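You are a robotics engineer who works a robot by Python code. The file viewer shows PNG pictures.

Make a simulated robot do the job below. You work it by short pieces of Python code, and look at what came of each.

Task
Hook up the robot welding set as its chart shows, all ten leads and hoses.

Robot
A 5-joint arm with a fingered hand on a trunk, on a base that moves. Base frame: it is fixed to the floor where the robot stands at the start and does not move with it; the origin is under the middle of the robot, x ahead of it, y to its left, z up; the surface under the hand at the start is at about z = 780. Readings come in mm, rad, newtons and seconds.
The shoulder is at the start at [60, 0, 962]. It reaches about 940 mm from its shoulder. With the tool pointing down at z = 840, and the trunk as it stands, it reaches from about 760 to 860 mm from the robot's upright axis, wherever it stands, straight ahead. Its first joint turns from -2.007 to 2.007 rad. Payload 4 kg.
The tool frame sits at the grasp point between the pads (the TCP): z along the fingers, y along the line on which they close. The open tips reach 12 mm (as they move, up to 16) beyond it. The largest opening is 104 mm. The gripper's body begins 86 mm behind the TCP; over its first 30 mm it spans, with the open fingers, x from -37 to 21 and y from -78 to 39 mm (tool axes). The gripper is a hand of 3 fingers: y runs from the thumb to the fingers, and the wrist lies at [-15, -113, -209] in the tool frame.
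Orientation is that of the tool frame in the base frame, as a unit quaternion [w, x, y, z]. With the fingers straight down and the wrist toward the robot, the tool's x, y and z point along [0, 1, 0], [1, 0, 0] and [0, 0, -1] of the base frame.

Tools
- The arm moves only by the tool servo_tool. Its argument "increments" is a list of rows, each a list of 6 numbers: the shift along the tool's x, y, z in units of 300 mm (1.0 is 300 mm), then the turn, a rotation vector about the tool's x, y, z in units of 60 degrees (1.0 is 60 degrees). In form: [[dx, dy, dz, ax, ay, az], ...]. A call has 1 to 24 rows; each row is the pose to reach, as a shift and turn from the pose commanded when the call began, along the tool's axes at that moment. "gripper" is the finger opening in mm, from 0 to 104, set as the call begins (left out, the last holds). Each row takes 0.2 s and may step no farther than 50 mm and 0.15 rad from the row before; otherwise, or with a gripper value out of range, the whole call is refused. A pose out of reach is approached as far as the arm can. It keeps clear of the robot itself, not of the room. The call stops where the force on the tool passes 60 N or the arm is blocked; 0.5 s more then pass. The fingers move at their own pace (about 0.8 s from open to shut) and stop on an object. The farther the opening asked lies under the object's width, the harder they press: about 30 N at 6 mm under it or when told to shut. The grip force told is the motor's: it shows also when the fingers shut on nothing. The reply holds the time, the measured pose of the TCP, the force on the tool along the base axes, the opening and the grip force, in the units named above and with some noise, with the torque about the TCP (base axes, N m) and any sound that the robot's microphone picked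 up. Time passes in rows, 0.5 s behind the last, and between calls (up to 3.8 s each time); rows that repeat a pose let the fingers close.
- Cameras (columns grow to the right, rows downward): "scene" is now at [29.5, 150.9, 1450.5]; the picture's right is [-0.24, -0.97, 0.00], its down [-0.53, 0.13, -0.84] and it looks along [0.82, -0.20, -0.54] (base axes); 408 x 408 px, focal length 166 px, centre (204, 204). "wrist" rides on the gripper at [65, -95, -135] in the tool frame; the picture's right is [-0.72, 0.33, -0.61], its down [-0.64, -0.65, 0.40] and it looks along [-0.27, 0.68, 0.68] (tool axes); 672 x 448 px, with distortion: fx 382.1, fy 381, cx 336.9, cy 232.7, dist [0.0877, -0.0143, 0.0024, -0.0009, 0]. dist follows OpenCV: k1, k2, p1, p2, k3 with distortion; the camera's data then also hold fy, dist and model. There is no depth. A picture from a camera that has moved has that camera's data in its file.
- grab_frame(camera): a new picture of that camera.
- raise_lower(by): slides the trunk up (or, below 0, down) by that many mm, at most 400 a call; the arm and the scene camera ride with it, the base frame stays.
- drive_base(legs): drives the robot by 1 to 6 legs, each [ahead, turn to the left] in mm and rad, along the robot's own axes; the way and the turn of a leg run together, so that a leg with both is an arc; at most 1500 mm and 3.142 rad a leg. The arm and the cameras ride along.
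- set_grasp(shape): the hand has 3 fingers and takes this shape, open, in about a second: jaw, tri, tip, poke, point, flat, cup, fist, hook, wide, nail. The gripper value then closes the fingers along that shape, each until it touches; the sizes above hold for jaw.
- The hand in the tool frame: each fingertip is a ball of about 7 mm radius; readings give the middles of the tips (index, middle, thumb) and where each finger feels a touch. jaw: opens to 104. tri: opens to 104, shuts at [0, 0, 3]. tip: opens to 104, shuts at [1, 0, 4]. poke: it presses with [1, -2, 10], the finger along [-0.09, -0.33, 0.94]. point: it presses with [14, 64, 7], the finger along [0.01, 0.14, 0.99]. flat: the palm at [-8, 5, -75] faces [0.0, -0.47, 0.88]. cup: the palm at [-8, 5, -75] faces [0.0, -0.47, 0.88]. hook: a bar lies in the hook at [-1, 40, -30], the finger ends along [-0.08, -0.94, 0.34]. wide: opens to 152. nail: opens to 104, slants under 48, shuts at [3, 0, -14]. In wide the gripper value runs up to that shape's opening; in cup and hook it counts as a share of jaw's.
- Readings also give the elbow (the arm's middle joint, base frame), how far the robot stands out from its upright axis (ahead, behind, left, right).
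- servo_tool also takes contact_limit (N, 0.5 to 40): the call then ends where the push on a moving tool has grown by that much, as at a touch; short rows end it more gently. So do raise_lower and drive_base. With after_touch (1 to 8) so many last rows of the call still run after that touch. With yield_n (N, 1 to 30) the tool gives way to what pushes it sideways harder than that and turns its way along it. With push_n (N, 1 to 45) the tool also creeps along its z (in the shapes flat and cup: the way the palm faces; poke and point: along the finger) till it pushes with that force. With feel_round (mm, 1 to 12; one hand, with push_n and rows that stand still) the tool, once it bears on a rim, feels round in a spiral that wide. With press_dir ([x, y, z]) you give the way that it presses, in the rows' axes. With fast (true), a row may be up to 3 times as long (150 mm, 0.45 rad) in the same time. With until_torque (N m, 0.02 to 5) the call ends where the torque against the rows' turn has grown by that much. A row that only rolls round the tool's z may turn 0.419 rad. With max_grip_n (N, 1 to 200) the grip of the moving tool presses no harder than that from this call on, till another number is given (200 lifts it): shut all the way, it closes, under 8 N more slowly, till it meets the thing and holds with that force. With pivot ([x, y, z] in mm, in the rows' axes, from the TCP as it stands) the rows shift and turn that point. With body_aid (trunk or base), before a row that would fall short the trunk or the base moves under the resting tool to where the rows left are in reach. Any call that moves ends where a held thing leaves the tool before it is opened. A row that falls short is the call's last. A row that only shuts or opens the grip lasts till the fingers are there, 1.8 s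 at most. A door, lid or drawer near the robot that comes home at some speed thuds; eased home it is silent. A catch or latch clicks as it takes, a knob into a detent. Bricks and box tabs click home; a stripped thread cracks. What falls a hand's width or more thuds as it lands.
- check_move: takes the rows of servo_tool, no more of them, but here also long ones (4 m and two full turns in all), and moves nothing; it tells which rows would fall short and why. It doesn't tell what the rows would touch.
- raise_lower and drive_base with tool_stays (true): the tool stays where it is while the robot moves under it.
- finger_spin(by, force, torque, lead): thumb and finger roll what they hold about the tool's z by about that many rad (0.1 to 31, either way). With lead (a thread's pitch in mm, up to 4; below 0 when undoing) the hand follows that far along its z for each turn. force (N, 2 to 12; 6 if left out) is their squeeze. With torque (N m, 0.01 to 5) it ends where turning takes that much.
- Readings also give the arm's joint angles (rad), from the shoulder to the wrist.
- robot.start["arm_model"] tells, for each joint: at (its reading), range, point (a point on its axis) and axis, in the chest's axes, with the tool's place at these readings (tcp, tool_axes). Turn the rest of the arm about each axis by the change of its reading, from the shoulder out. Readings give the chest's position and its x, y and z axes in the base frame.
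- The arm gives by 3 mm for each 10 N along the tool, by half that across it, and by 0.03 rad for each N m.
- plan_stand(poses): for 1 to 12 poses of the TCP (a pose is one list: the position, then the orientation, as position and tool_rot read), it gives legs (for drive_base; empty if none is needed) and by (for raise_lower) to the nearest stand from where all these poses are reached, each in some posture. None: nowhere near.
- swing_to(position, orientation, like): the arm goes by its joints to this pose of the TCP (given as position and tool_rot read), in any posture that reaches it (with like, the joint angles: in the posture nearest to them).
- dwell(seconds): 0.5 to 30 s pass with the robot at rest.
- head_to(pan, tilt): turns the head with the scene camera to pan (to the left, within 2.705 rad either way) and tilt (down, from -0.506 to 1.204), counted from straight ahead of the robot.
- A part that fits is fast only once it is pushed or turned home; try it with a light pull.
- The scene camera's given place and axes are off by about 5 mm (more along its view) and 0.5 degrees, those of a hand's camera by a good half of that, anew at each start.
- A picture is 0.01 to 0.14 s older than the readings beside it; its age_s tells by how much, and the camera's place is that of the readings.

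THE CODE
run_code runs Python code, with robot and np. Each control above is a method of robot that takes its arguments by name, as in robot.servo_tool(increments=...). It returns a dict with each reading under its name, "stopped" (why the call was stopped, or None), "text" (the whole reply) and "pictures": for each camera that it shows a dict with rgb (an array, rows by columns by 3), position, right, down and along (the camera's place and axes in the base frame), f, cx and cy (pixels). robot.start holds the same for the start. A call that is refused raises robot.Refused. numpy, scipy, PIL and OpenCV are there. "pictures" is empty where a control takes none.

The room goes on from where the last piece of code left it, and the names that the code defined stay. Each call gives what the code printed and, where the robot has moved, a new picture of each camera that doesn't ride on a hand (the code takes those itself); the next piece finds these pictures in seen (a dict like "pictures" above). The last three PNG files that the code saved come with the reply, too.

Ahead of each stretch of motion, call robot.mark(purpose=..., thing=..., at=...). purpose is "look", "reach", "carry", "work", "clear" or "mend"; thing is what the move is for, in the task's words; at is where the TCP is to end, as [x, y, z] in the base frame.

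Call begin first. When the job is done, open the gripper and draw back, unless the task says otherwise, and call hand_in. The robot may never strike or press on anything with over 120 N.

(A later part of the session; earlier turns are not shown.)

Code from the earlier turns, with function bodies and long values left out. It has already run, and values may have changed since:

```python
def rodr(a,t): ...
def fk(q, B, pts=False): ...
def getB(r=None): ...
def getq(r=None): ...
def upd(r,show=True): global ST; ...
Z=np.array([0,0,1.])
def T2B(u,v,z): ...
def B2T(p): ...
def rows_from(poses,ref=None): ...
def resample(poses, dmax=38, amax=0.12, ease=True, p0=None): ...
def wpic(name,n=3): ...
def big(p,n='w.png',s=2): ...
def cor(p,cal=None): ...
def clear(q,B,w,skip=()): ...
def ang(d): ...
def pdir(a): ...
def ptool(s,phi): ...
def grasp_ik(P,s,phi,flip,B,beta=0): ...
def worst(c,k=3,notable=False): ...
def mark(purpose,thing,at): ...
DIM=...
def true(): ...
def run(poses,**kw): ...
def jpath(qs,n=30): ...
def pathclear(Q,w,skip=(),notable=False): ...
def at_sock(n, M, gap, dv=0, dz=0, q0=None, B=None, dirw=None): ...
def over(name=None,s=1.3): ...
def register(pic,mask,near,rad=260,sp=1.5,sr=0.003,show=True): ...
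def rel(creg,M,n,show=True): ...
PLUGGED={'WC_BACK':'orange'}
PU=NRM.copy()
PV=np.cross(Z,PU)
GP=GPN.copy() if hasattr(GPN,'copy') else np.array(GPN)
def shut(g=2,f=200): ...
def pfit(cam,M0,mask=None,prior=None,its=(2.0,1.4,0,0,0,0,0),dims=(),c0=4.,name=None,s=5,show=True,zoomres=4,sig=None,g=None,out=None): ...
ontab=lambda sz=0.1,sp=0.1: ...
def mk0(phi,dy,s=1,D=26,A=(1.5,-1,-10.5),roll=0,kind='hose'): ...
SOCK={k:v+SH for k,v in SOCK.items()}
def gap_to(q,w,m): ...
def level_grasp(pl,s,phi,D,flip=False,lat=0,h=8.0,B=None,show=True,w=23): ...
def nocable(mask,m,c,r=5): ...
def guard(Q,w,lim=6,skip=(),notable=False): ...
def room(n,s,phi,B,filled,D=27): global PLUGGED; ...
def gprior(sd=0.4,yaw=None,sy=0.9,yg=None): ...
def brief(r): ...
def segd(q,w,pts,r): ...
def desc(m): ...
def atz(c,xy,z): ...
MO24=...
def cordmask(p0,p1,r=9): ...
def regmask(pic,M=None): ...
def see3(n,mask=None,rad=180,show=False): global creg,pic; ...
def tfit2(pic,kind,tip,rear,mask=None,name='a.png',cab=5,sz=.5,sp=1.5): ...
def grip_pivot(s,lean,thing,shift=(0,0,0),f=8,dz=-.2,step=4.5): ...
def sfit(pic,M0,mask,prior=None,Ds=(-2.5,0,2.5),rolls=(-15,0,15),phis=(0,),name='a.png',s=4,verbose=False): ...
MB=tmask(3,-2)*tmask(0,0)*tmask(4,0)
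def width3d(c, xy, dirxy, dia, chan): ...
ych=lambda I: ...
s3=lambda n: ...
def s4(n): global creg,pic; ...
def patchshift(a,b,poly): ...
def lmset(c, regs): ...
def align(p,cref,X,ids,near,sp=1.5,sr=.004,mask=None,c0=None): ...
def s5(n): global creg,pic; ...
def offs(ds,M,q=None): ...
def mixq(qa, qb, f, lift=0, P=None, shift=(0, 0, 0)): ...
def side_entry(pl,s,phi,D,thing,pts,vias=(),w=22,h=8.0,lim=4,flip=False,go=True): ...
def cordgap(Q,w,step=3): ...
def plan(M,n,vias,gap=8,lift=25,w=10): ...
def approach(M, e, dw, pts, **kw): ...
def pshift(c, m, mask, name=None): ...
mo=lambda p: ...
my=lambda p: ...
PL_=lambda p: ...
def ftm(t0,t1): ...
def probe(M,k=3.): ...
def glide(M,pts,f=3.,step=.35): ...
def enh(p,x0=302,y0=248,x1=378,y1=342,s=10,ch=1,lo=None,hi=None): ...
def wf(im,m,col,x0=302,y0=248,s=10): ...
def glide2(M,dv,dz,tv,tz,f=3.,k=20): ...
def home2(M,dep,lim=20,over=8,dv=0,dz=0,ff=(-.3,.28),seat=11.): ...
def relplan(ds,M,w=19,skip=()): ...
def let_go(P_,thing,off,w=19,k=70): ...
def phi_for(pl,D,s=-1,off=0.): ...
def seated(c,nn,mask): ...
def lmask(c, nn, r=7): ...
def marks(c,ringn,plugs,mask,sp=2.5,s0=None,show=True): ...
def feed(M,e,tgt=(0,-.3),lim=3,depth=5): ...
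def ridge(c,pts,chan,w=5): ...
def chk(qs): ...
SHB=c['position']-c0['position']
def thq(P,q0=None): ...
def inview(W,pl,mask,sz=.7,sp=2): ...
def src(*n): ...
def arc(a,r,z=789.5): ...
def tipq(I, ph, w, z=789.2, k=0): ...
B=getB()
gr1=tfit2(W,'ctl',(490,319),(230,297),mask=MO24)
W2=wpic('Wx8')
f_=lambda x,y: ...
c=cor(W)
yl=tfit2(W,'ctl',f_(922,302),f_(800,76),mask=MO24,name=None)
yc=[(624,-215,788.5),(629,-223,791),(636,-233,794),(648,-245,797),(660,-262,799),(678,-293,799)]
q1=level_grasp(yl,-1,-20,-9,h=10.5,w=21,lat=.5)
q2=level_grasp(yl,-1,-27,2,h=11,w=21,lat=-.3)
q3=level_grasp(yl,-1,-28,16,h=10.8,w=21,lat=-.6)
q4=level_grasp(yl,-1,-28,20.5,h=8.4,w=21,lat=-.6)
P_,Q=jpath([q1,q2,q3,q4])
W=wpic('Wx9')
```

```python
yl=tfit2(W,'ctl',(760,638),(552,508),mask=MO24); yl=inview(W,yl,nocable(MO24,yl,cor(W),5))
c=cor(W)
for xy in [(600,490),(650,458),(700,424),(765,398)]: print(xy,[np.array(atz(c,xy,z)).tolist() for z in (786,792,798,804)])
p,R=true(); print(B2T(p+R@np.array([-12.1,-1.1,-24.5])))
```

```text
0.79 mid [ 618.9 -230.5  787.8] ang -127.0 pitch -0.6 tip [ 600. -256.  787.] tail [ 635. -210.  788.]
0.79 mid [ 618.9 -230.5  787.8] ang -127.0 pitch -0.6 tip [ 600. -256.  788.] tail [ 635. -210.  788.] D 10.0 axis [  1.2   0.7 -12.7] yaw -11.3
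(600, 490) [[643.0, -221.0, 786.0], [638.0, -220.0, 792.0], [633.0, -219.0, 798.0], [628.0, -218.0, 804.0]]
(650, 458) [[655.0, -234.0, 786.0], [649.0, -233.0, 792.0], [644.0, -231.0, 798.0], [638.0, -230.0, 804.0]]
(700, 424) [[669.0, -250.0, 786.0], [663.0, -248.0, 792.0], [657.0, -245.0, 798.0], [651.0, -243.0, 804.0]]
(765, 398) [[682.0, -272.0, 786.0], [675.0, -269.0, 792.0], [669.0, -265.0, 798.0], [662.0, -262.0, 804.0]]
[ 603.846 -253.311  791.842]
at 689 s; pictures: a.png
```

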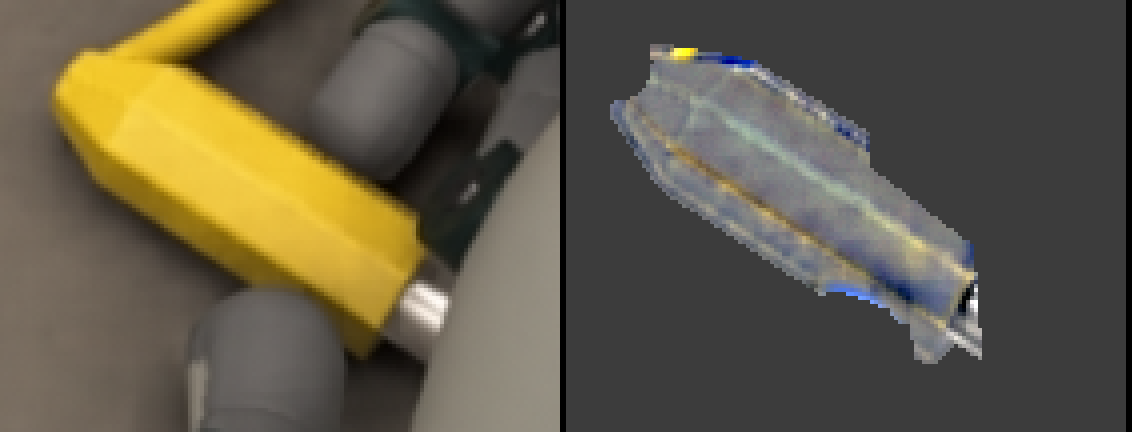

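```python
B=getB(); T0=np.array([622.,-217.]); 
def onarc(a,r,z): return (T0[0]+r*np.cos(np.radians(a)),T0[1]+r*np.sin(np.radians(a)),z)
qf,e,an=grasp_ik(T2B(*onarc(138,36,788.3)),-1,28,True,B); print(qf.round(2),e,an,worst(clear(qf,B,20),3),cordgap([qf],20))
q0=getq(); qs=[]
for f,a,r,z in [(.12,-133,33,806),(.35,-158,31,824),(.6,-187,29,828),(.85,-212,28,824),(1,-222,30,812),(1,-222,34,799)]:
    qs.append(mixq(q0,qf,f,P=onarc(a,r,z)))
qs.append(qf); P_,Q=jpath(qs); print(pathclear(Q,12),cordgap(Q,12)); chk(qs)
Mt=(true()[1].T@(yl[0]-true()[0]),true()[1].T@yl[1],true()[1].T@yl[2],yl[3])
for q in qs: p,R=fk(q,B); print(q.round(2),B2T(p+R@(Mt[0]-Mt[1]*46)).round(0),round(ang(R@Mt[1])),np.degrees(np.arcsin((R@Mt[1])[2])).round())
```

```text
[-0.06  1.4   1.56  0.97  2.42] 4.2779608012024987e-13 141.94085771238554 [('table', 0.2, 0), ('WC_BACK', 76.6, 54), ('WF_COLD', 85.2, 54)] {'yarch': ((168.7, 41), 0), 'teal1': ((161.5, 11), 0), 'oloop': ((186.4, 54), 0), 'black': ((282.3, 54), 0), 'g2': ((195.7, 11), 0), 'g1': ((176.7, 11), 0), 'yfree': ((28.3, 11), 0)}
[('table', 0.2, (0, 210)), ('WC_BACK', 76.6, (54, 210)), ('WF_COLD', 85.2, (54, 210))] {'yarch': ((126.4, 9), 42), 'teal1': ((110.8, 36), 0), 'oloop': ((149.9, 36), 0), 'black': ((270.8, 6), 39), 'g2': ((131.8, 36), 24), 'g1': ((117.9, 36), 30), 'yfree': ((4.9, 1), 0)}
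would fall short: row 4 (row 4: the arm can't take that pose from this posture; short by 7.0 mm and 0.419 rad; another posture of the arm reaches the last pose; with body_aid the robot looks for a place from which the rows are in reach)
fingertips at the last pose, as now bent (base frame): [[620.0, -41.0, 787.0], [633.0, -24.0, 822.0], [634.0, -9.0, 788.0]]
[ 0.19  1.42  2.33 -1.21  0.93] [ 626. -217.  803.] -136 3.0
[ 0.14  1.19  2.34 -0.63  1.32] [ 623. -213.  812.] -151 16.0
[0.06 1.11 2.17 0.02 1.74] [ 620. -209.  804.] -170 38.0
[-0.    1.2   1.87  0.63  2.16] [ 615. -212.  793.] 154 55.0
[-0.05  1.34  1.61  0.98  2.42] [ 609. -215.  782.] 121 54.0
[-0.06  1.37  1.59  0.97  2.42] [ 606. -212.  769.] 122 54.0
[-0.06  1.4   1.56  0.97  2.42] [ 605. -211.  759.] 122 54.0
at 689 s; pictures: scene
```

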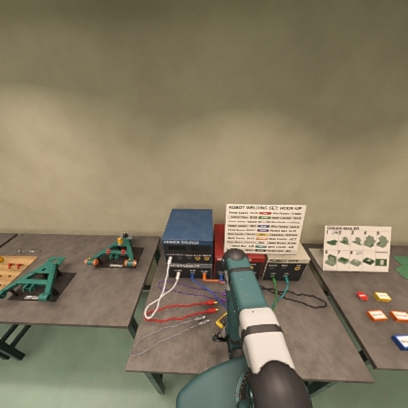

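```python
qf,e,an=grasp_ik(T2B(*onarc(133,36,788.3)),-1,28,True,B)
qs=[]
for f,a,r,z in [(.12,-135,34,806),(.35,-153,33,822),(.6,-175,28,826),(.85,-208,22,824),(1,-227,22,814),(1,-227,31,802)]:
    qs.append(mixq(q0,qf,f,P=onarc(a,r,z)))
qs.append(qf); P_,Q=jpath(qs); Pr=resample(P_,20,.14); print(len(Pr))
r=robot.check_move(increments=rows_from(Pr[:24],true())); print(r['text'][:500])
r=robot.check_move(increments=rows_from(Pr[1::2][:24],true())); print(r['text'][:500])
```

```text
19
every row is in reach
fingertips at the last pose, as now bent (base frame): [[620.0, -39.0, 789.0], [633.0, -21.0, 823.0], [634.0, -6.0, 789.0]]
every row is in reach
fingertips at the last pose, as now bent (base frame): [[622.0, -40.0, 795.0], [634.0, -22.0, 830.0], [635.0, -7.0, 796.0]]
at 689 s; pictures: scene
```

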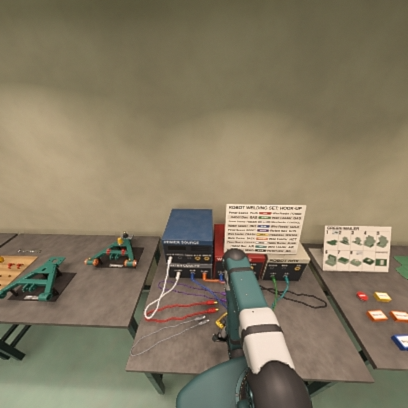

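```python
mark('mend','yellow lead, second plug: lay it in line with its cord',fk(qf,B)[0])
r=shut(2,8)
P_,Q=jpath(qs); Pr=resample(P_[:151],20,.14,ease=False)+resample(P_[150:],7,.07); print(len(Pr))
r=run(Pr)
W=wpic('Wx10'); big(W,'w.png',2)
```

```text
t 690.2 stop None T [ 614.1 -234.5  775.3] F [0.3 0.3 0.5] w 13.1 ff 7.6 q [ 0.18  1.56  2.24 -1.45  0.72]
    touch: [[5.5, 8.4, -12.3], -, [2.1, -8.9, -16.1]]
26
t 696.0 stop None T [ 590.6 -188.   786.1] F [-0.9  0.4  1.4] w 10.4 ff 8.1 q [-0.06  1.38  1.57  0.98  2.42]
    touch: [[2.2, 6.1, -13.2], -, [3.1, -9.2, -12.3]]
t 696.9 stop None T [ 590.6 -187.7  776.8] F [0.3 0.2 2.7] w 10.3 ff 7.7 q [-0.07  1.4   1.56  0.96  2.41]
    touch: [[3.7, 5.9, -13.2], -, [4.6, -8.6, -10.6]]
at 697 s; pictures: scene, w.png
```

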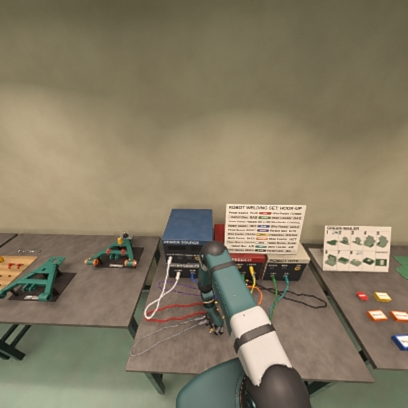

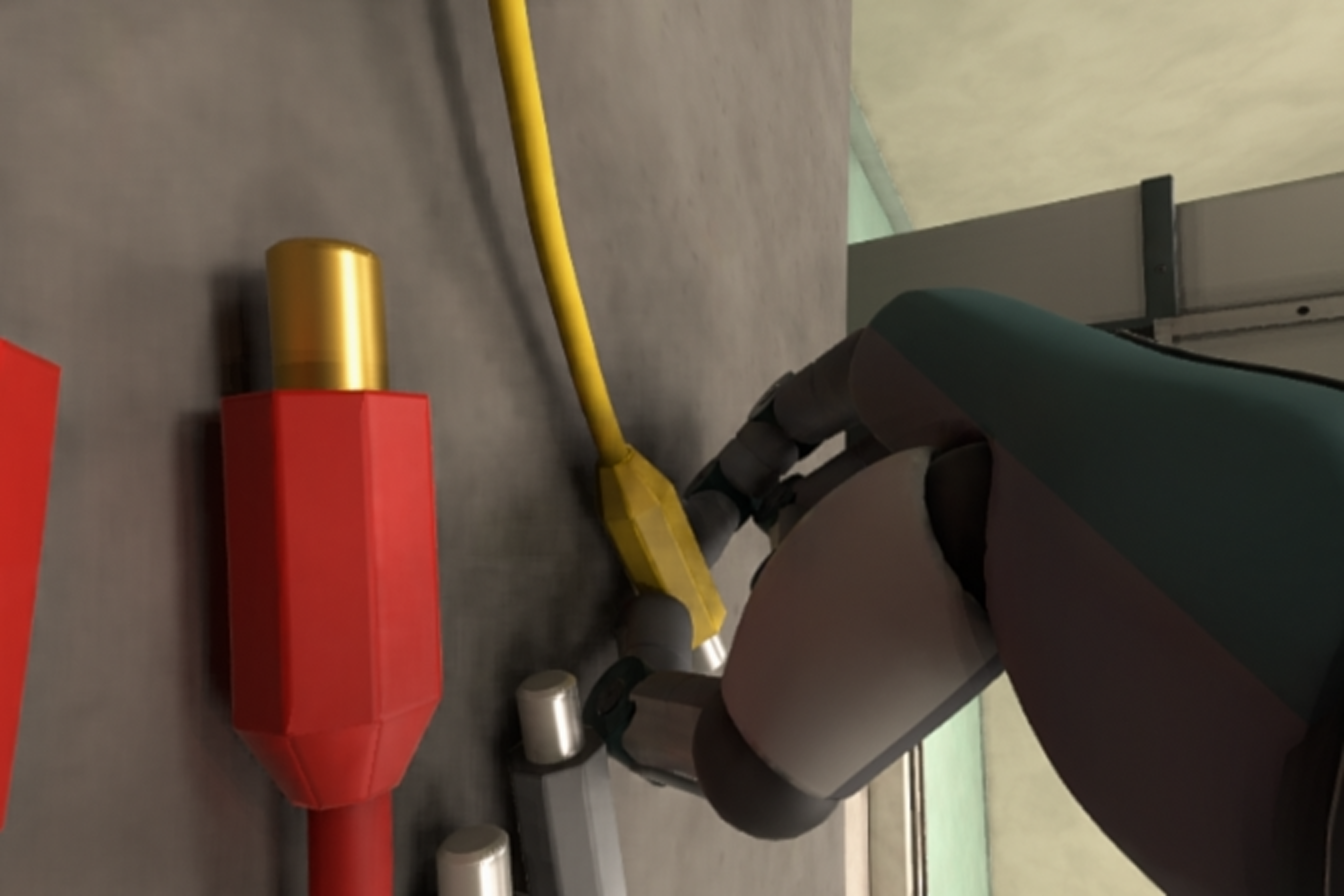

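```python
R0=true()[1]; up=list(R0.T@(Z*1.0)/300)+[0,0,0]
r=upd(robot.servo_tool(increments=[[float(a) for a in up]]*2,gripper=21,max_grip_n=200),False); brief(r)
W=wpic('Wx11'); big(W,'w.png',2); c=cor(W)
p,R=true(); res=[]
for a_ in (122,132,142):
    for D_ in (8,14):
        for ro in (-15,0,15):
            g=p+R@GP; g[2]=788; d=pdir(a_); m=(g+d*D_,d,rodr(d,np.radians(ro))@Z,DIM['ctl']); m,cost=pfit(c,m,nocable(MO24,m,c,5),prior=ontab(.7,2),its=(3,2.5,2,1.4,1,0,0),show=False); res.append((cost,m))
res.sort(key=lambda x:x[0]); print([round(x[0],2) for x in res]); yl=inview(W,res[0][1],nocable(MO24,res[0][1],c,5))
```

```text
t 697.8 stop None T [ 591.9 -185.2  778.6] F [ 0.3 -0.1 -0.2] w 19.2 ff 0.1 q [-0.07  1.39  1.57  0.96  2.41]
[np.float64(0.71), np.float64(0.77), np.float64(0.77), np.float64(0.78), np.float64(0.9), np.float64(0.92), np.float64(0.93), np.float64(0.94), np.float64(0.96), np.float64(0.96), np.float64(1.0), np.float64(1.17), np.float64(1.18), np.float64(1.19), np.float64(1.27), np.float64(1.3), np.float64(1.33), np.float64(1.48)]
0.73 mid [ 606.7 -197.7  787.9] ang 132.2 pitch 1.0 tip [ 586. -175.  788.] tail [ 624. -217.  787.] D 8.9 axis [  3.8  -2.3 -11.5] yaw -10.1
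at 698 s; pictures: scene, w.png, a.png
```

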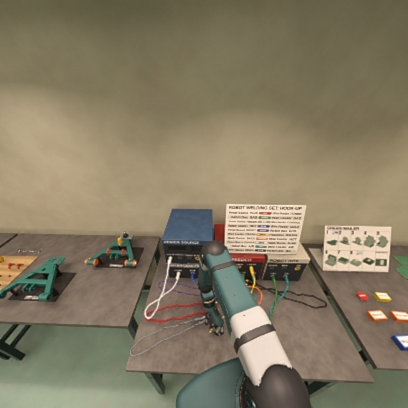

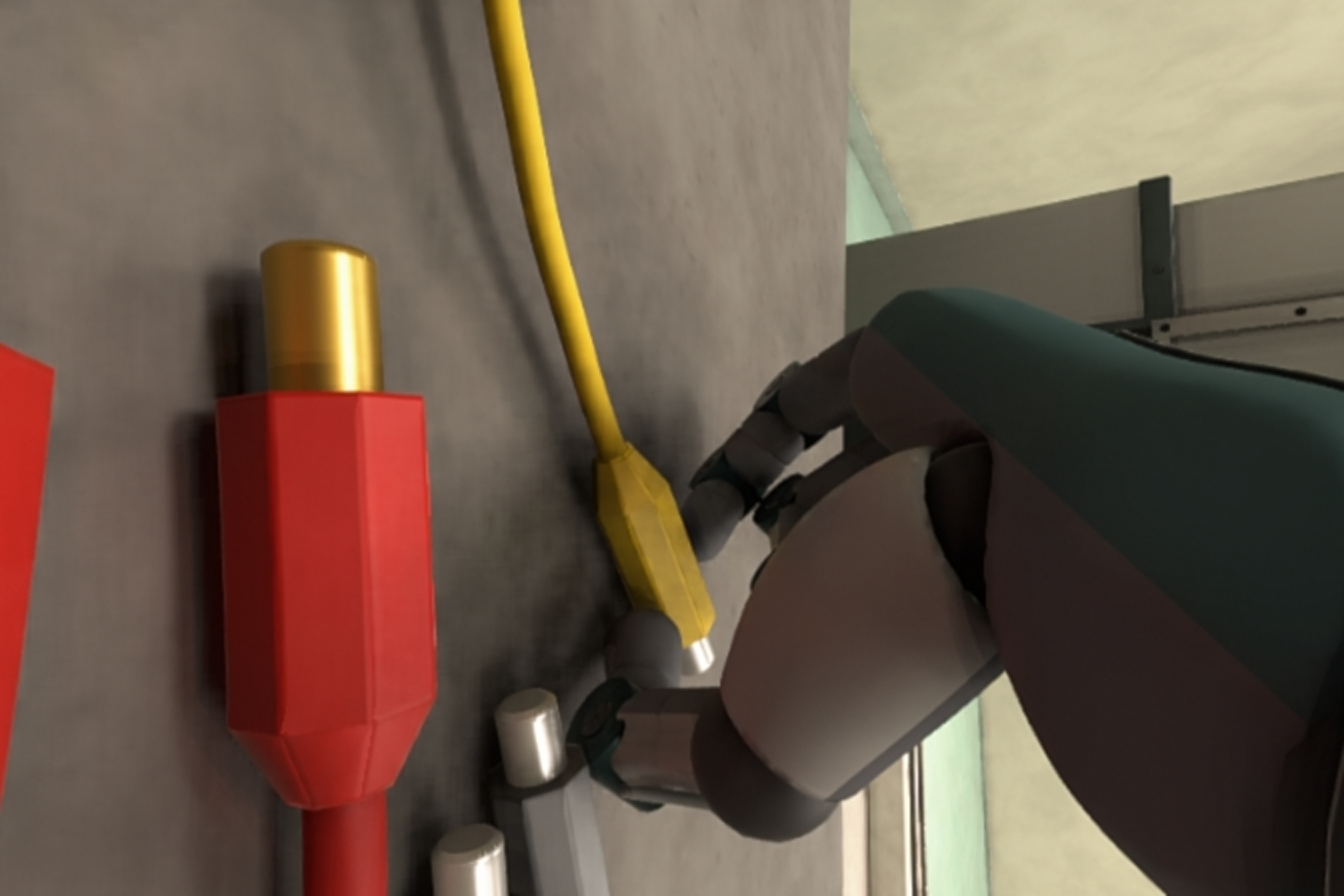

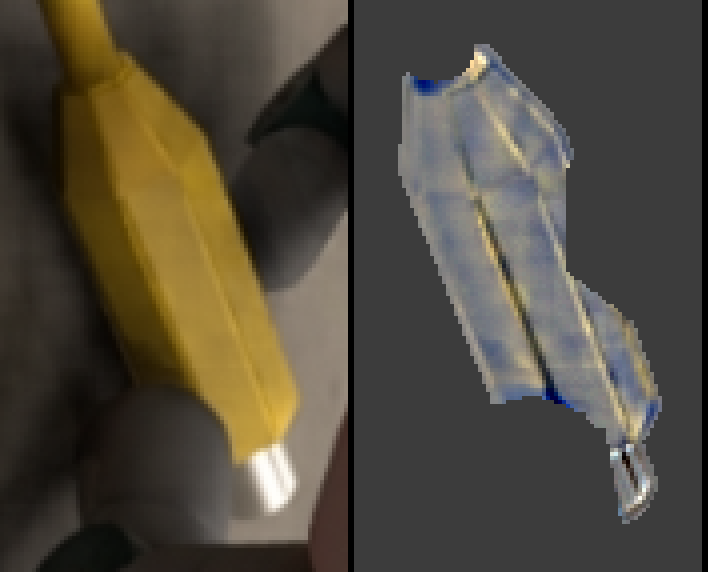

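```python
from scipy.optimize import brentq
Pg=yl[0]-yl[1]*27.5; ph=brentq(lambda f:grasp_ik(Pg,-1,f,True,B)[2]-ang(yl[1]),5,45); print(ph)
q1=level_grasp(yl,-1,ph+2,17,flip=True,h=9.2,w=22); q2=level_grasp(yl,-1,ph,27.5,flip=True,h=8.3,w=22)
P_,Q=jpath([q1,q2]); guard(Q,22,-1); print(min(gap_to(q,22,gr1) for q in Q[::5]))
mark('reach','yellow lead, second plug',fk(q2,B)[0]); r=run(resample(P_,6,.05),gripper=23)
W=wpic('Wx12'); big(W,'w.png',2); yl=inview(W,yl,nocable(MO24,yl,cor(W),5))
```

```text
19.448140356297113
phi 21.448140356297113 e 0.0 off 3.5 q [-0.06  1.38  1.59  0.9   2.56] own (1.6, 24) [('WF_COLD', 83.3, 54), ('WC_BACK', 86.5, 54)]
phi 19.448140356297113 e 0.0 off -0.0 q [-0.03  1.37  1.59  0.89  2.61] own (1.6, 24) [('WF_COLD', 76.0, 54), ('WC_BACK', 93.1, 54)]
path [('table', 0.2, (0, 60)), ('WC_BACK', 75.1, (54, 0)), ('WF_COLD', 76.0, (54, 60))]
(-1.8, 27)
t 699.6 stop None T [ 605.9 -200.4  774.4] F [-1.5  1.7  4.8] w 23.6 ff 0.0 q [-0.03  1.38  1.59  0.9   2.61]
    touch: [[5.6, 14.3, -6.9], -, -]
0.91 mid [ 606.3 -197.1  788.1] ang 132.7 pitch 1.1 tip [ 585. -174.  789.] tail [ 624. -216.  788.] D 28.3 axis [  2.5  -1.3 -13.1] yaw 0.6
at 700 s; pictures: scene, w.png, a.png
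```

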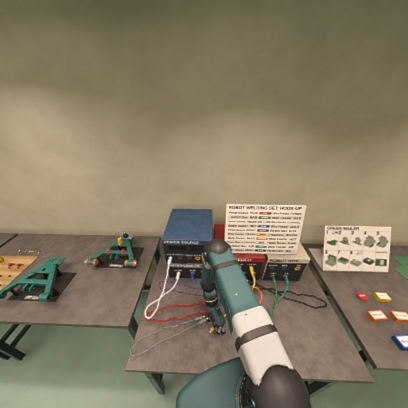

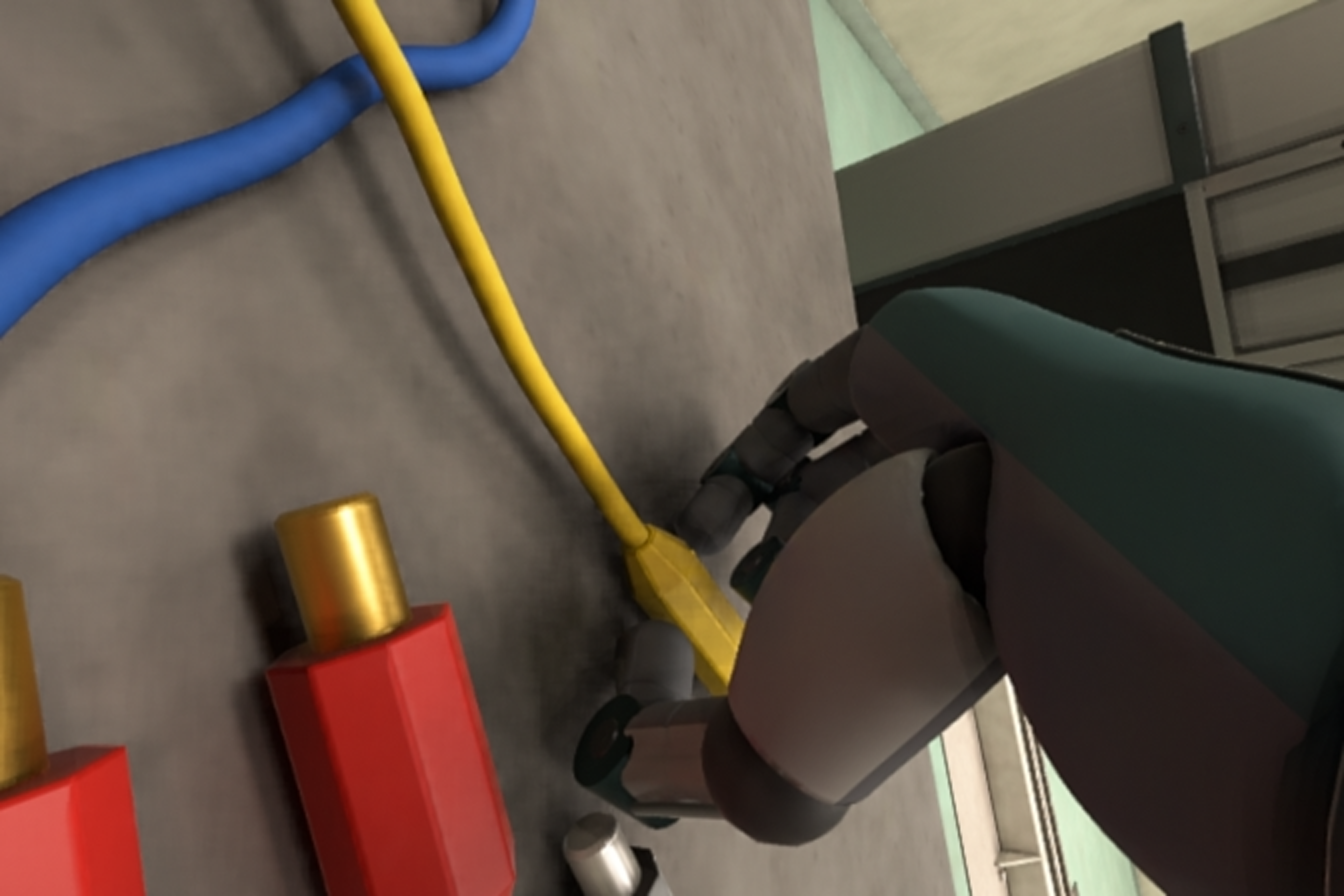

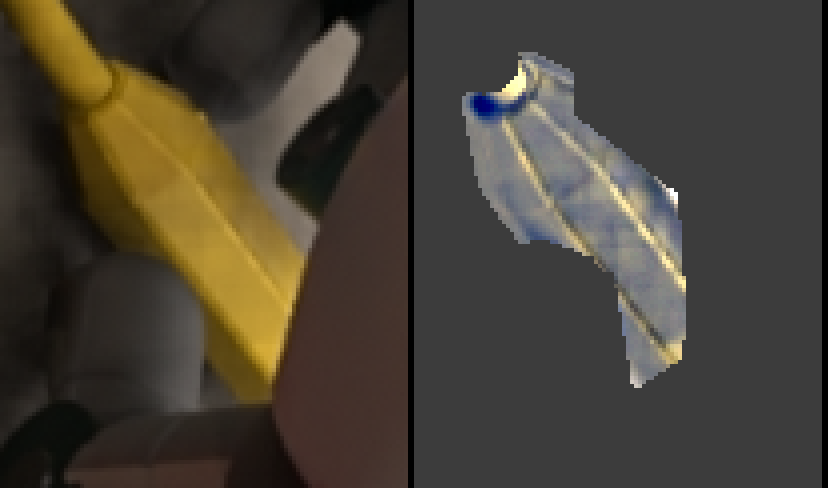

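```python
grip_pivot(-1,33,'yellow lead, second plug',dz=.3)
W=wpic('Wx13'); big(W,'w.png',2); FITKW={}
M=sfit(W,mk0(28,0,-1,28,A=(2.7,-1,-14),kind='ctl'),MB*cordmask((640,530),(500,200),8),prior=gprior(sd=.2,sy=.6,yg=-.6))
```

```text
t 700.7 stop None T [ 605.9 -200.6  773.9] F [-1.   0.8  4.3] w 14.2 ff 7.7 q [-0.03  1.38  1.59  0.9   2.61]
    touch: [[3.7, 11.3, -11.5], -, [3.3, -9.0, -16.5]]
t 701.9 stop None T [ 605.  -199.4  777.7] F [ 0.5 -1.6  2.6] w 11.1 ff 7.9 q [-0.    1.44  1.47  1.06  2.31]
    touch: [[4.0, 6.8, -12.5], -, [3.3, -7.3, -16.5]]
t 702.5 stop None T [ 604.8 -199.3  777.4] F [-0.  -0.5  3.4] w 10.6 ff 29.8 q [-0.    1.44  1.47  1.06  2.31]
    touch: [[1.7, 7.0, -13.5], -, [2.2, -8.2, -16.7]]
    [(np.float64(0.84), [-32.7, -0.6, -1.6]), (np.float64(0.85), [-32.8, -0.7, -1.7]), (np.float64(0.85), [-32.9, -0.6, -2.2]), (np.float64(0.86), [-33.1, -0.7, -2.1])]
   cost 0.84   A [  2.1  -0.6 -16.2] D 26.5 phi 22.3 yaw -1.5 tip [-32.9  -0.8  -1.8]
at 703 s; pictures: scene, w.png, a.png
```

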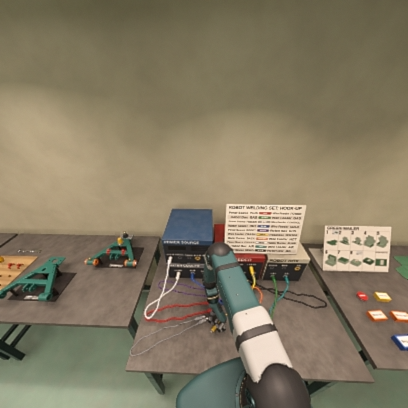

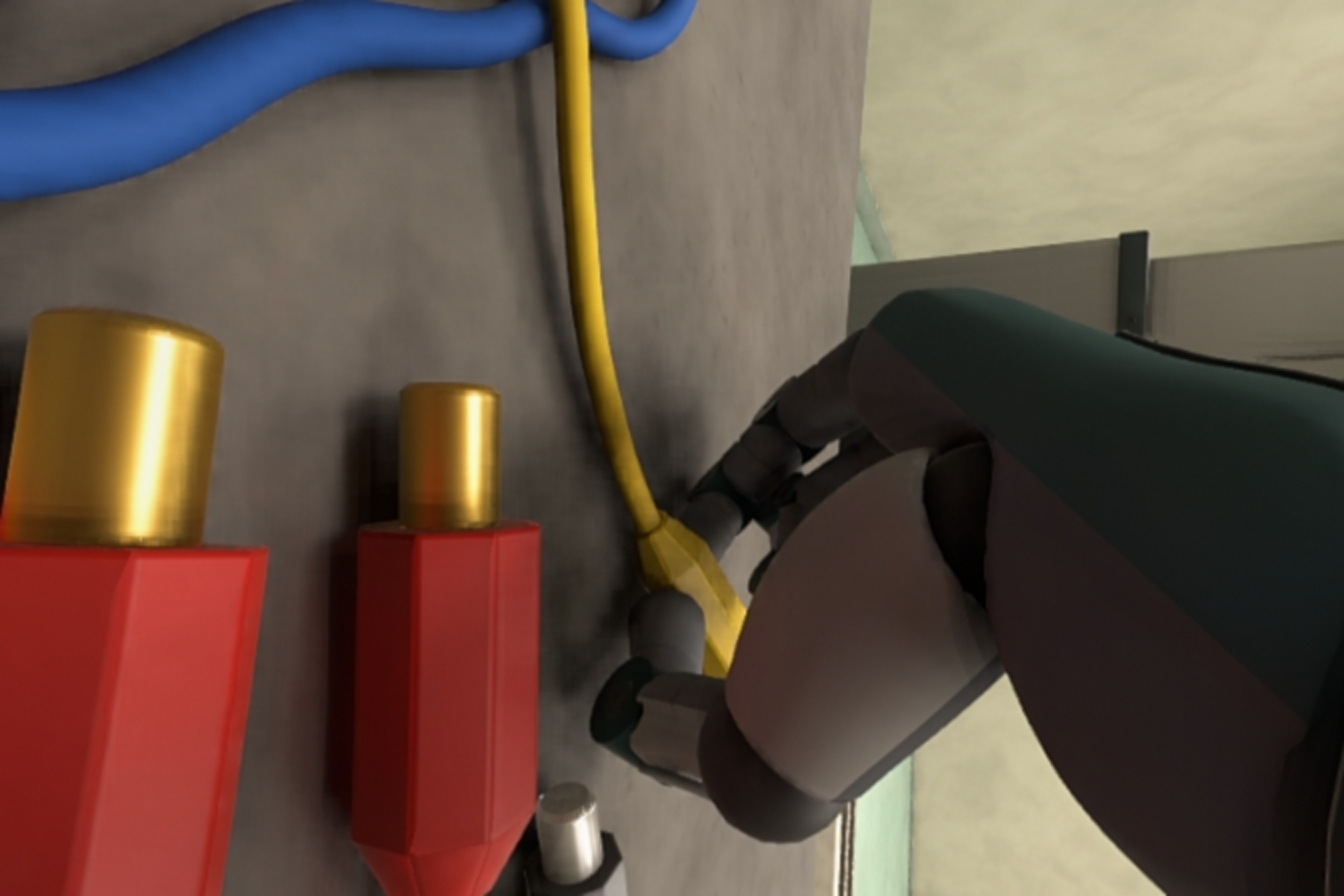

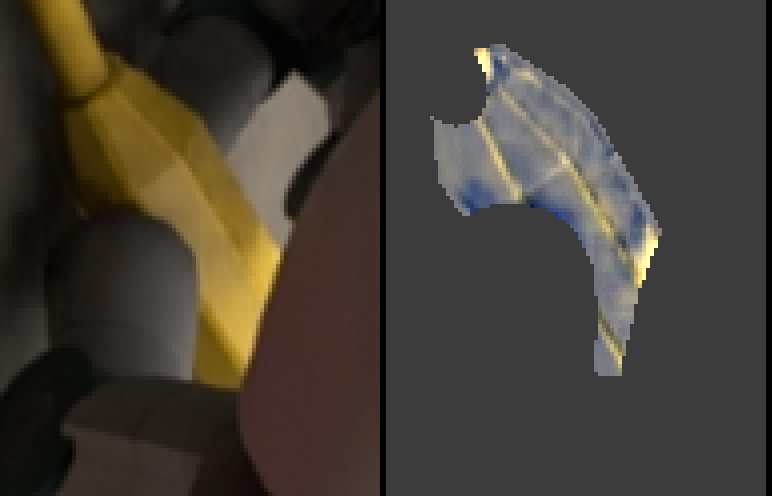

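```python
n='RB_SENSOR'; qa=getq(); qe,e=at_sock(n,M,23,dz=22); print(qe.round(2),e)
qs=[mixq(qa,qe,.02,P=(610,-207,815)),mixq(qa,qe,.2,P=(612,-235,875)),mixq(qa,qe,.5,P=(625,-300,912)),mixq(qa,qe,.82,P=(660,-400,928)),mixq(qa,qe,.97,P=(700,-465,936))]
P_,Q=jpath(qs); print(pathclear(Q[10:],11),cordgap(Q,11)); Pr=resample(P_,36,.14); print(len(Pr))
print(robot.check_move(increments=rows_from(Pr[1::2][:24],true()))['text'][:300])
P2,Q2=jpath([qs[-1],mixq(qa,qe,1,P=(755,-525,940)),qe]); print(pathclear(Q2[30:],11),cordgap(Q2[30:],11))
```

```text
[ 0.68  0.97  1.72  0.12 -2.23] 2.3607717801907633e-13
[('table', 33.8, (0, 0)), ('WF_COLD', 77.3, (54, 0)), ('WC_BACK', 82.9, (54, 0))] {'yarch': ((65.5, 19), 144), 'teal1': ((86.3, 2), 135), 'oloop': ((109.0, 2), 150), 'black': ((180.2, 0), 150), 'g2': ((97.5, 1), 150), 'g1': ((78.7, 2), 135), 'yfree': ((13.0, 11), 0)}
31
would fall short: row 13, 14, 15 (row 13: the arm can't take that pose from this posture; short by 31.0 mm and 5.986 rad; another posture of the arm reaches the last pose; with body_aid the robot looks for a place from which the rows are in reach)
fingertips at the last pose, as now bent (base frame
[('RB', 44.8, (19, 60)), ('WF', 47.5, (36, 60)), ('WF_CRASH', 58.0, (36, 60))] {'yarch': ((52.6, 19), 30), 'teal1': ((88.3, 0), 21), 'oloop': ((83.8, 6), 57), 'black': ((114.3, 2), 60), 'g2': ((81.1, 2), 60), 'g1': ((73.6, 0), 21), 'yfree': ((30.3, 2), 0)}
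at 703 s; pictures: scene
```

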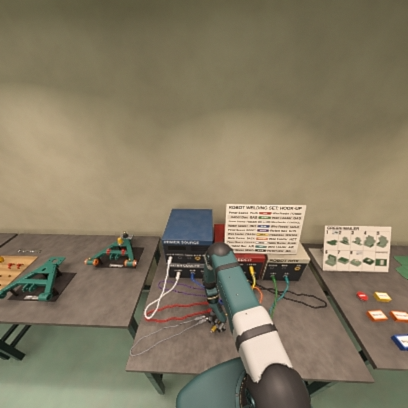

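```python
mark('carry','yellow lead, second plug, to Robot Box SENSOR',fk(qe,B)[0])
r=run(Pr[:16])
if not r['stopped']: r=run(Pr[16:])
W=wpic('Wx14'); big(W,'w.png',2); S=over('Sx2')
```

```text
t 706.2 stop None T [ 616.  -301.9  900.2] F [ 0.7 -0.8 -1.7] w 9.5 ff 30.3 q [0.34 0.93 2.03 0.43 0.03]
    touch: [[3.3, 8.2, -14.2], -, [3.0, -8.0, -15.1]]
t 709.5 stop None T [ 705.3 -473.8  927.6] F [ 0.2  0.6 -1.2] w 9.5 ff 30.4 q [ 0.61  0.8   2.21 -0.17 -2.1 ]
    touch: [[2.8, 8.2, -14.3], -, [1.7, -7.7, -14.7]]
at 710 s; pictures: scene, w.png, o2.png
```

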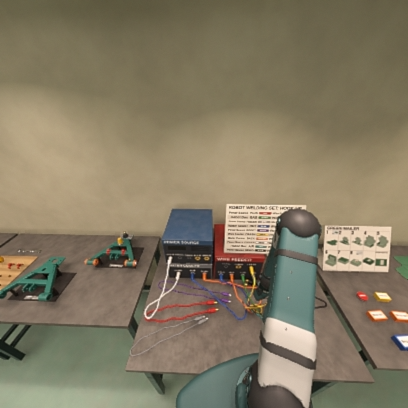

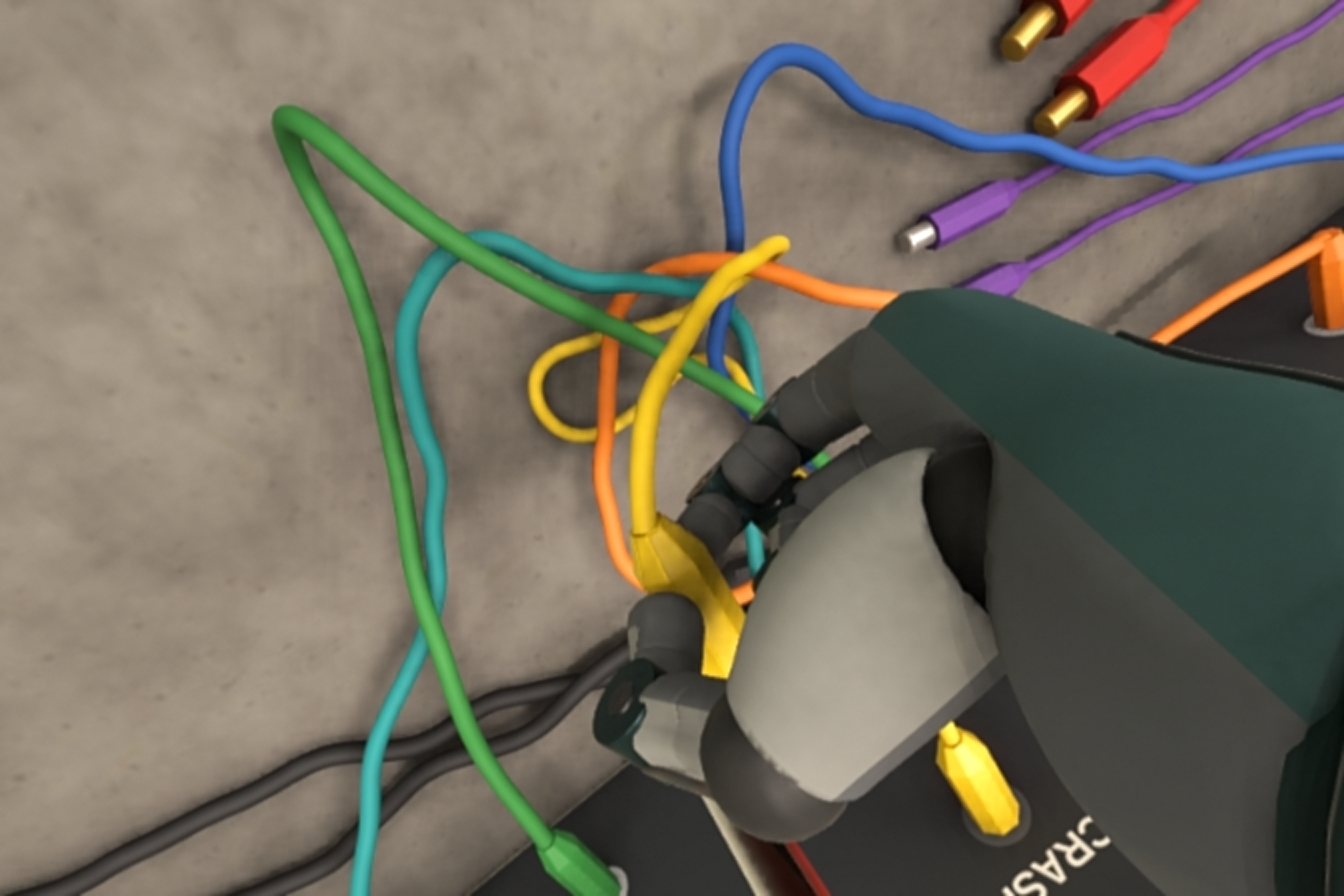

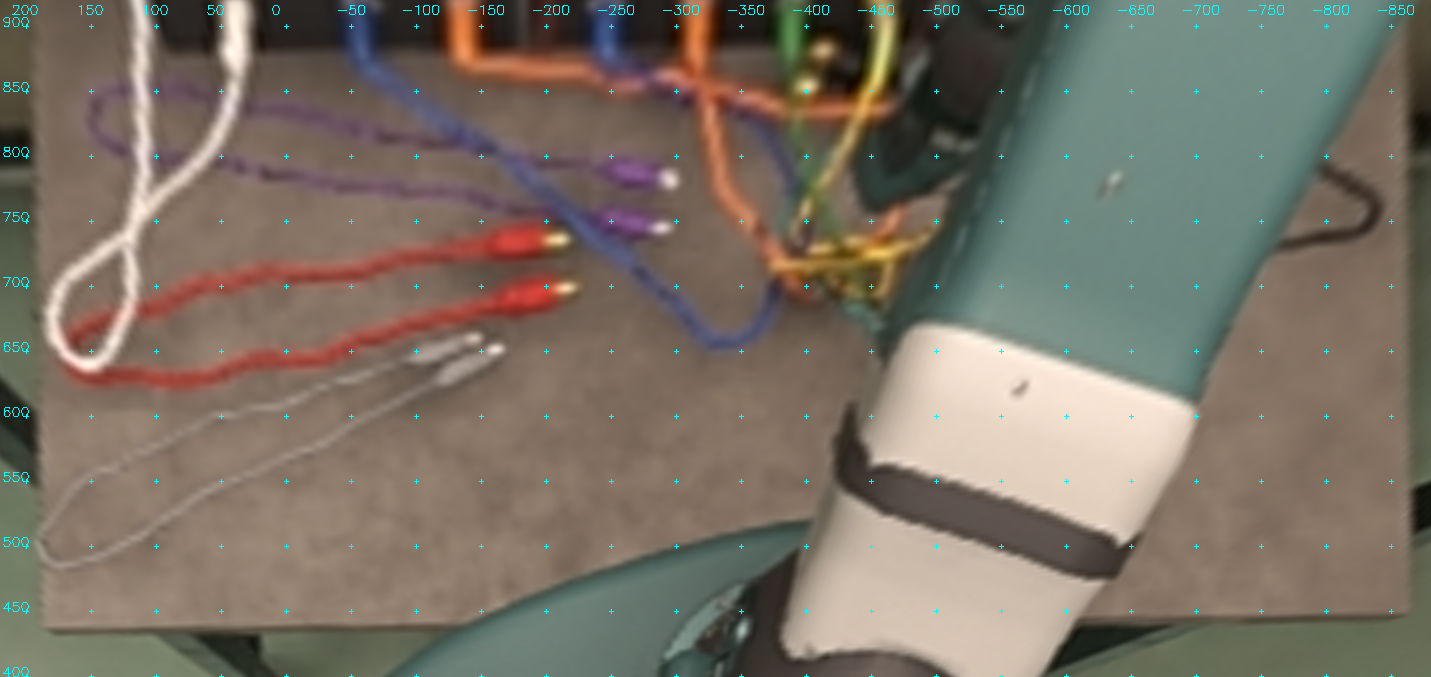

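```python
P2,Q2=jpath([mixq(qa,qe,1,P=(760,-522,938)),qe]); r=run(resample(P2,10,.06),contact_limit=3.5)
W=wpic('Wx15',4); big(W,'w.png',2)
```

```text
t 716.1 stop None T [ 829.3 -556.7  929.5] F [-1.5  1.8 -1.5] w 9.8 ff 30.0 q [ 0.68  0.97  1.72  0.11 -2.23]
    touch: [[2.8, 7.1, -12.6], -, [2.2, -7.9, -15.0]]
at 716 s; pictures: scene, w.png
```

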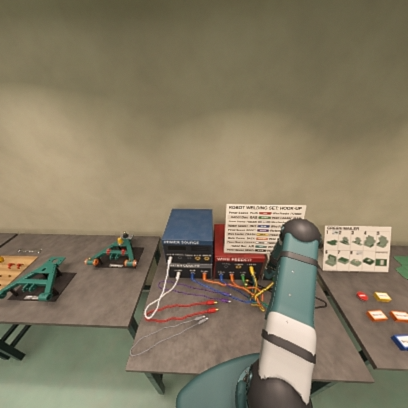

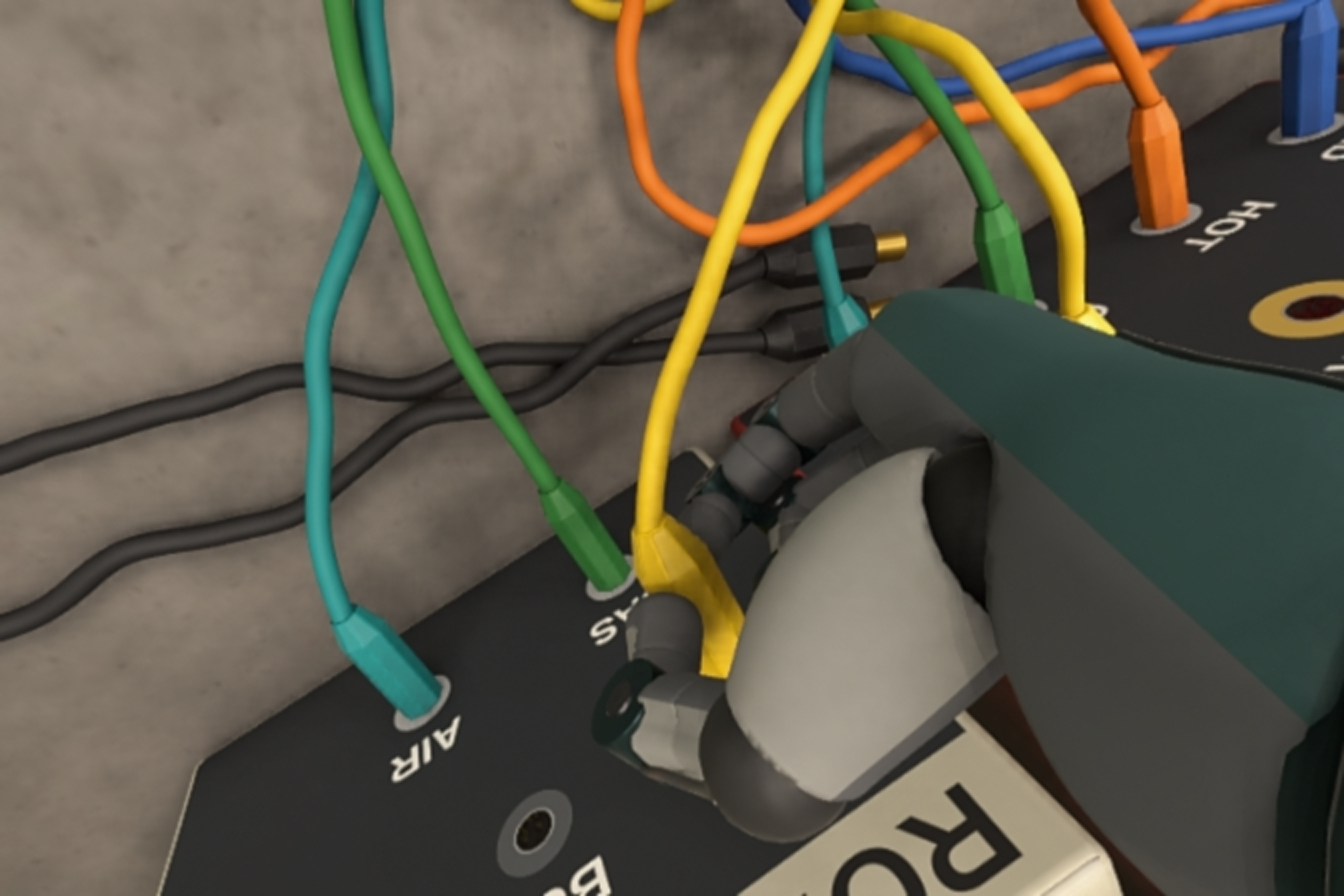

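```python
pic=W; MT_=MB*cordmask((648,520),(665,380),8)
M=sfit(pic,M,MT_,prior=gprior(sd=.2,sy=.6,yg=-.6),phis=(-4,0,4))
c=cor(pic); c0=dict(c,position=c['position']+SHB); mh=regmask(pic,M)
cr=register(pic,mh,SOCK[n],rad=200); rel(cr,M,n)
creg=marks(c0,['RB_BUS','WF_POWER'],[],mh,sp=2.); p,R,e=rel(creg,M,n); print(B2T(creg['position']-c['position']),B2T(cr['position']-c['position']))
```

```text
[(np.float64(0.88), [-31.7, -0.4, 0.5]), (np.float64(0.88), [-32.0, -0.5, 0.4]), (np.float64(0.88), [-32.0, -0.5, 0.4]), (np.float64(0.88), [-31.9, -0.4, 0.5])]
   cost 0.88   A [  2.3  -0.6 -15.4] D 26.4 phi 25.0 yaw -0.7 tip [-31.9  -0.4   0.5]
reg [ 3.3 -1.4  1.8] [0.01 0.09 0.04] sd [0.1 0.  0.1] 2994 2.9
   tip(depth,left,up) [-20.   -1.4  20.4] dir [-1.8 -2.1]
    [('rRB_BUS', [-0.1, -0.1, -0.1]), ('rWF_POWER', [0.1, -0.0, 0.1])] shift [ 0.75 -3.52  1.37] sd [0.33 0.29 0.34]
   tip(depth,left,up) [-20.1  -1.3  20.8] dir [-1.8 -2. ]
[ 3.129 -1.297  2.224] [ 3.488 -1.599  2.052]
at 716 s; pictures: a.png
```

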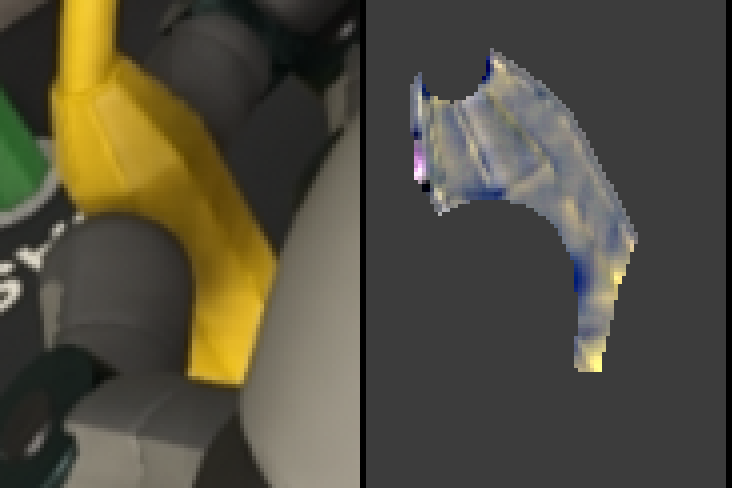

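```python
SHB=(creg['position']+cr['position'])/2-c['position']; REF=[pic,M]; d=R@M[1]; dw=np.degrees([d@PV,d[2]])
mark('carry','yellow lead, second plug, to Robot Box SENSOR',SOCK[n]-PU*30)
r=approach(M,e,dw,[(-9,0,6),(-4,0,0)])
M,e,dw=see3(n,rad=160,show=True); c=cor(pic); c0=dict(c,position=c['position']+SHB); cg=marks(c0,['RB_BUS'],[],regmask(pic,M),sp=1.); rel(cg,M,n); big(pic,'w.png',2)
```

```text
t 717.7 stop None T [ 845.1 -557.5  907.3] F [-1.   1.5 -0.8] w 9.8 ff 29.6 q [ 0.67  1.04  1.67  0.06 -2.26]
    touch: [[3.5, 7.8, -13.6], -, [1.6, -7.9, -15.6]]
   track [-0.34 -0.17  1.28  2.3 ] res 1.32 tip [-31.3  -0.4   1. ]
reg [ 1.7 -1.9 -0.7] [-0.01  0.36 -0.12] sd [0.2 0.1 0.1] 2676 3.3
   tip(depth,left,up) [-3.9 -1.6 -0.2] dir [-0.8 -1.3]
    [('rRB_BUS', [-2.3, -0.4, -2.4])] shift [-0.03 -0.   -0.03] sd [1.   0.99 1.  ]
   tip(depth,left,up) [-2.3 -1.2  2.6] dir [-0.7 -0.9]
at 718 s; pictures: scene, w.png
```

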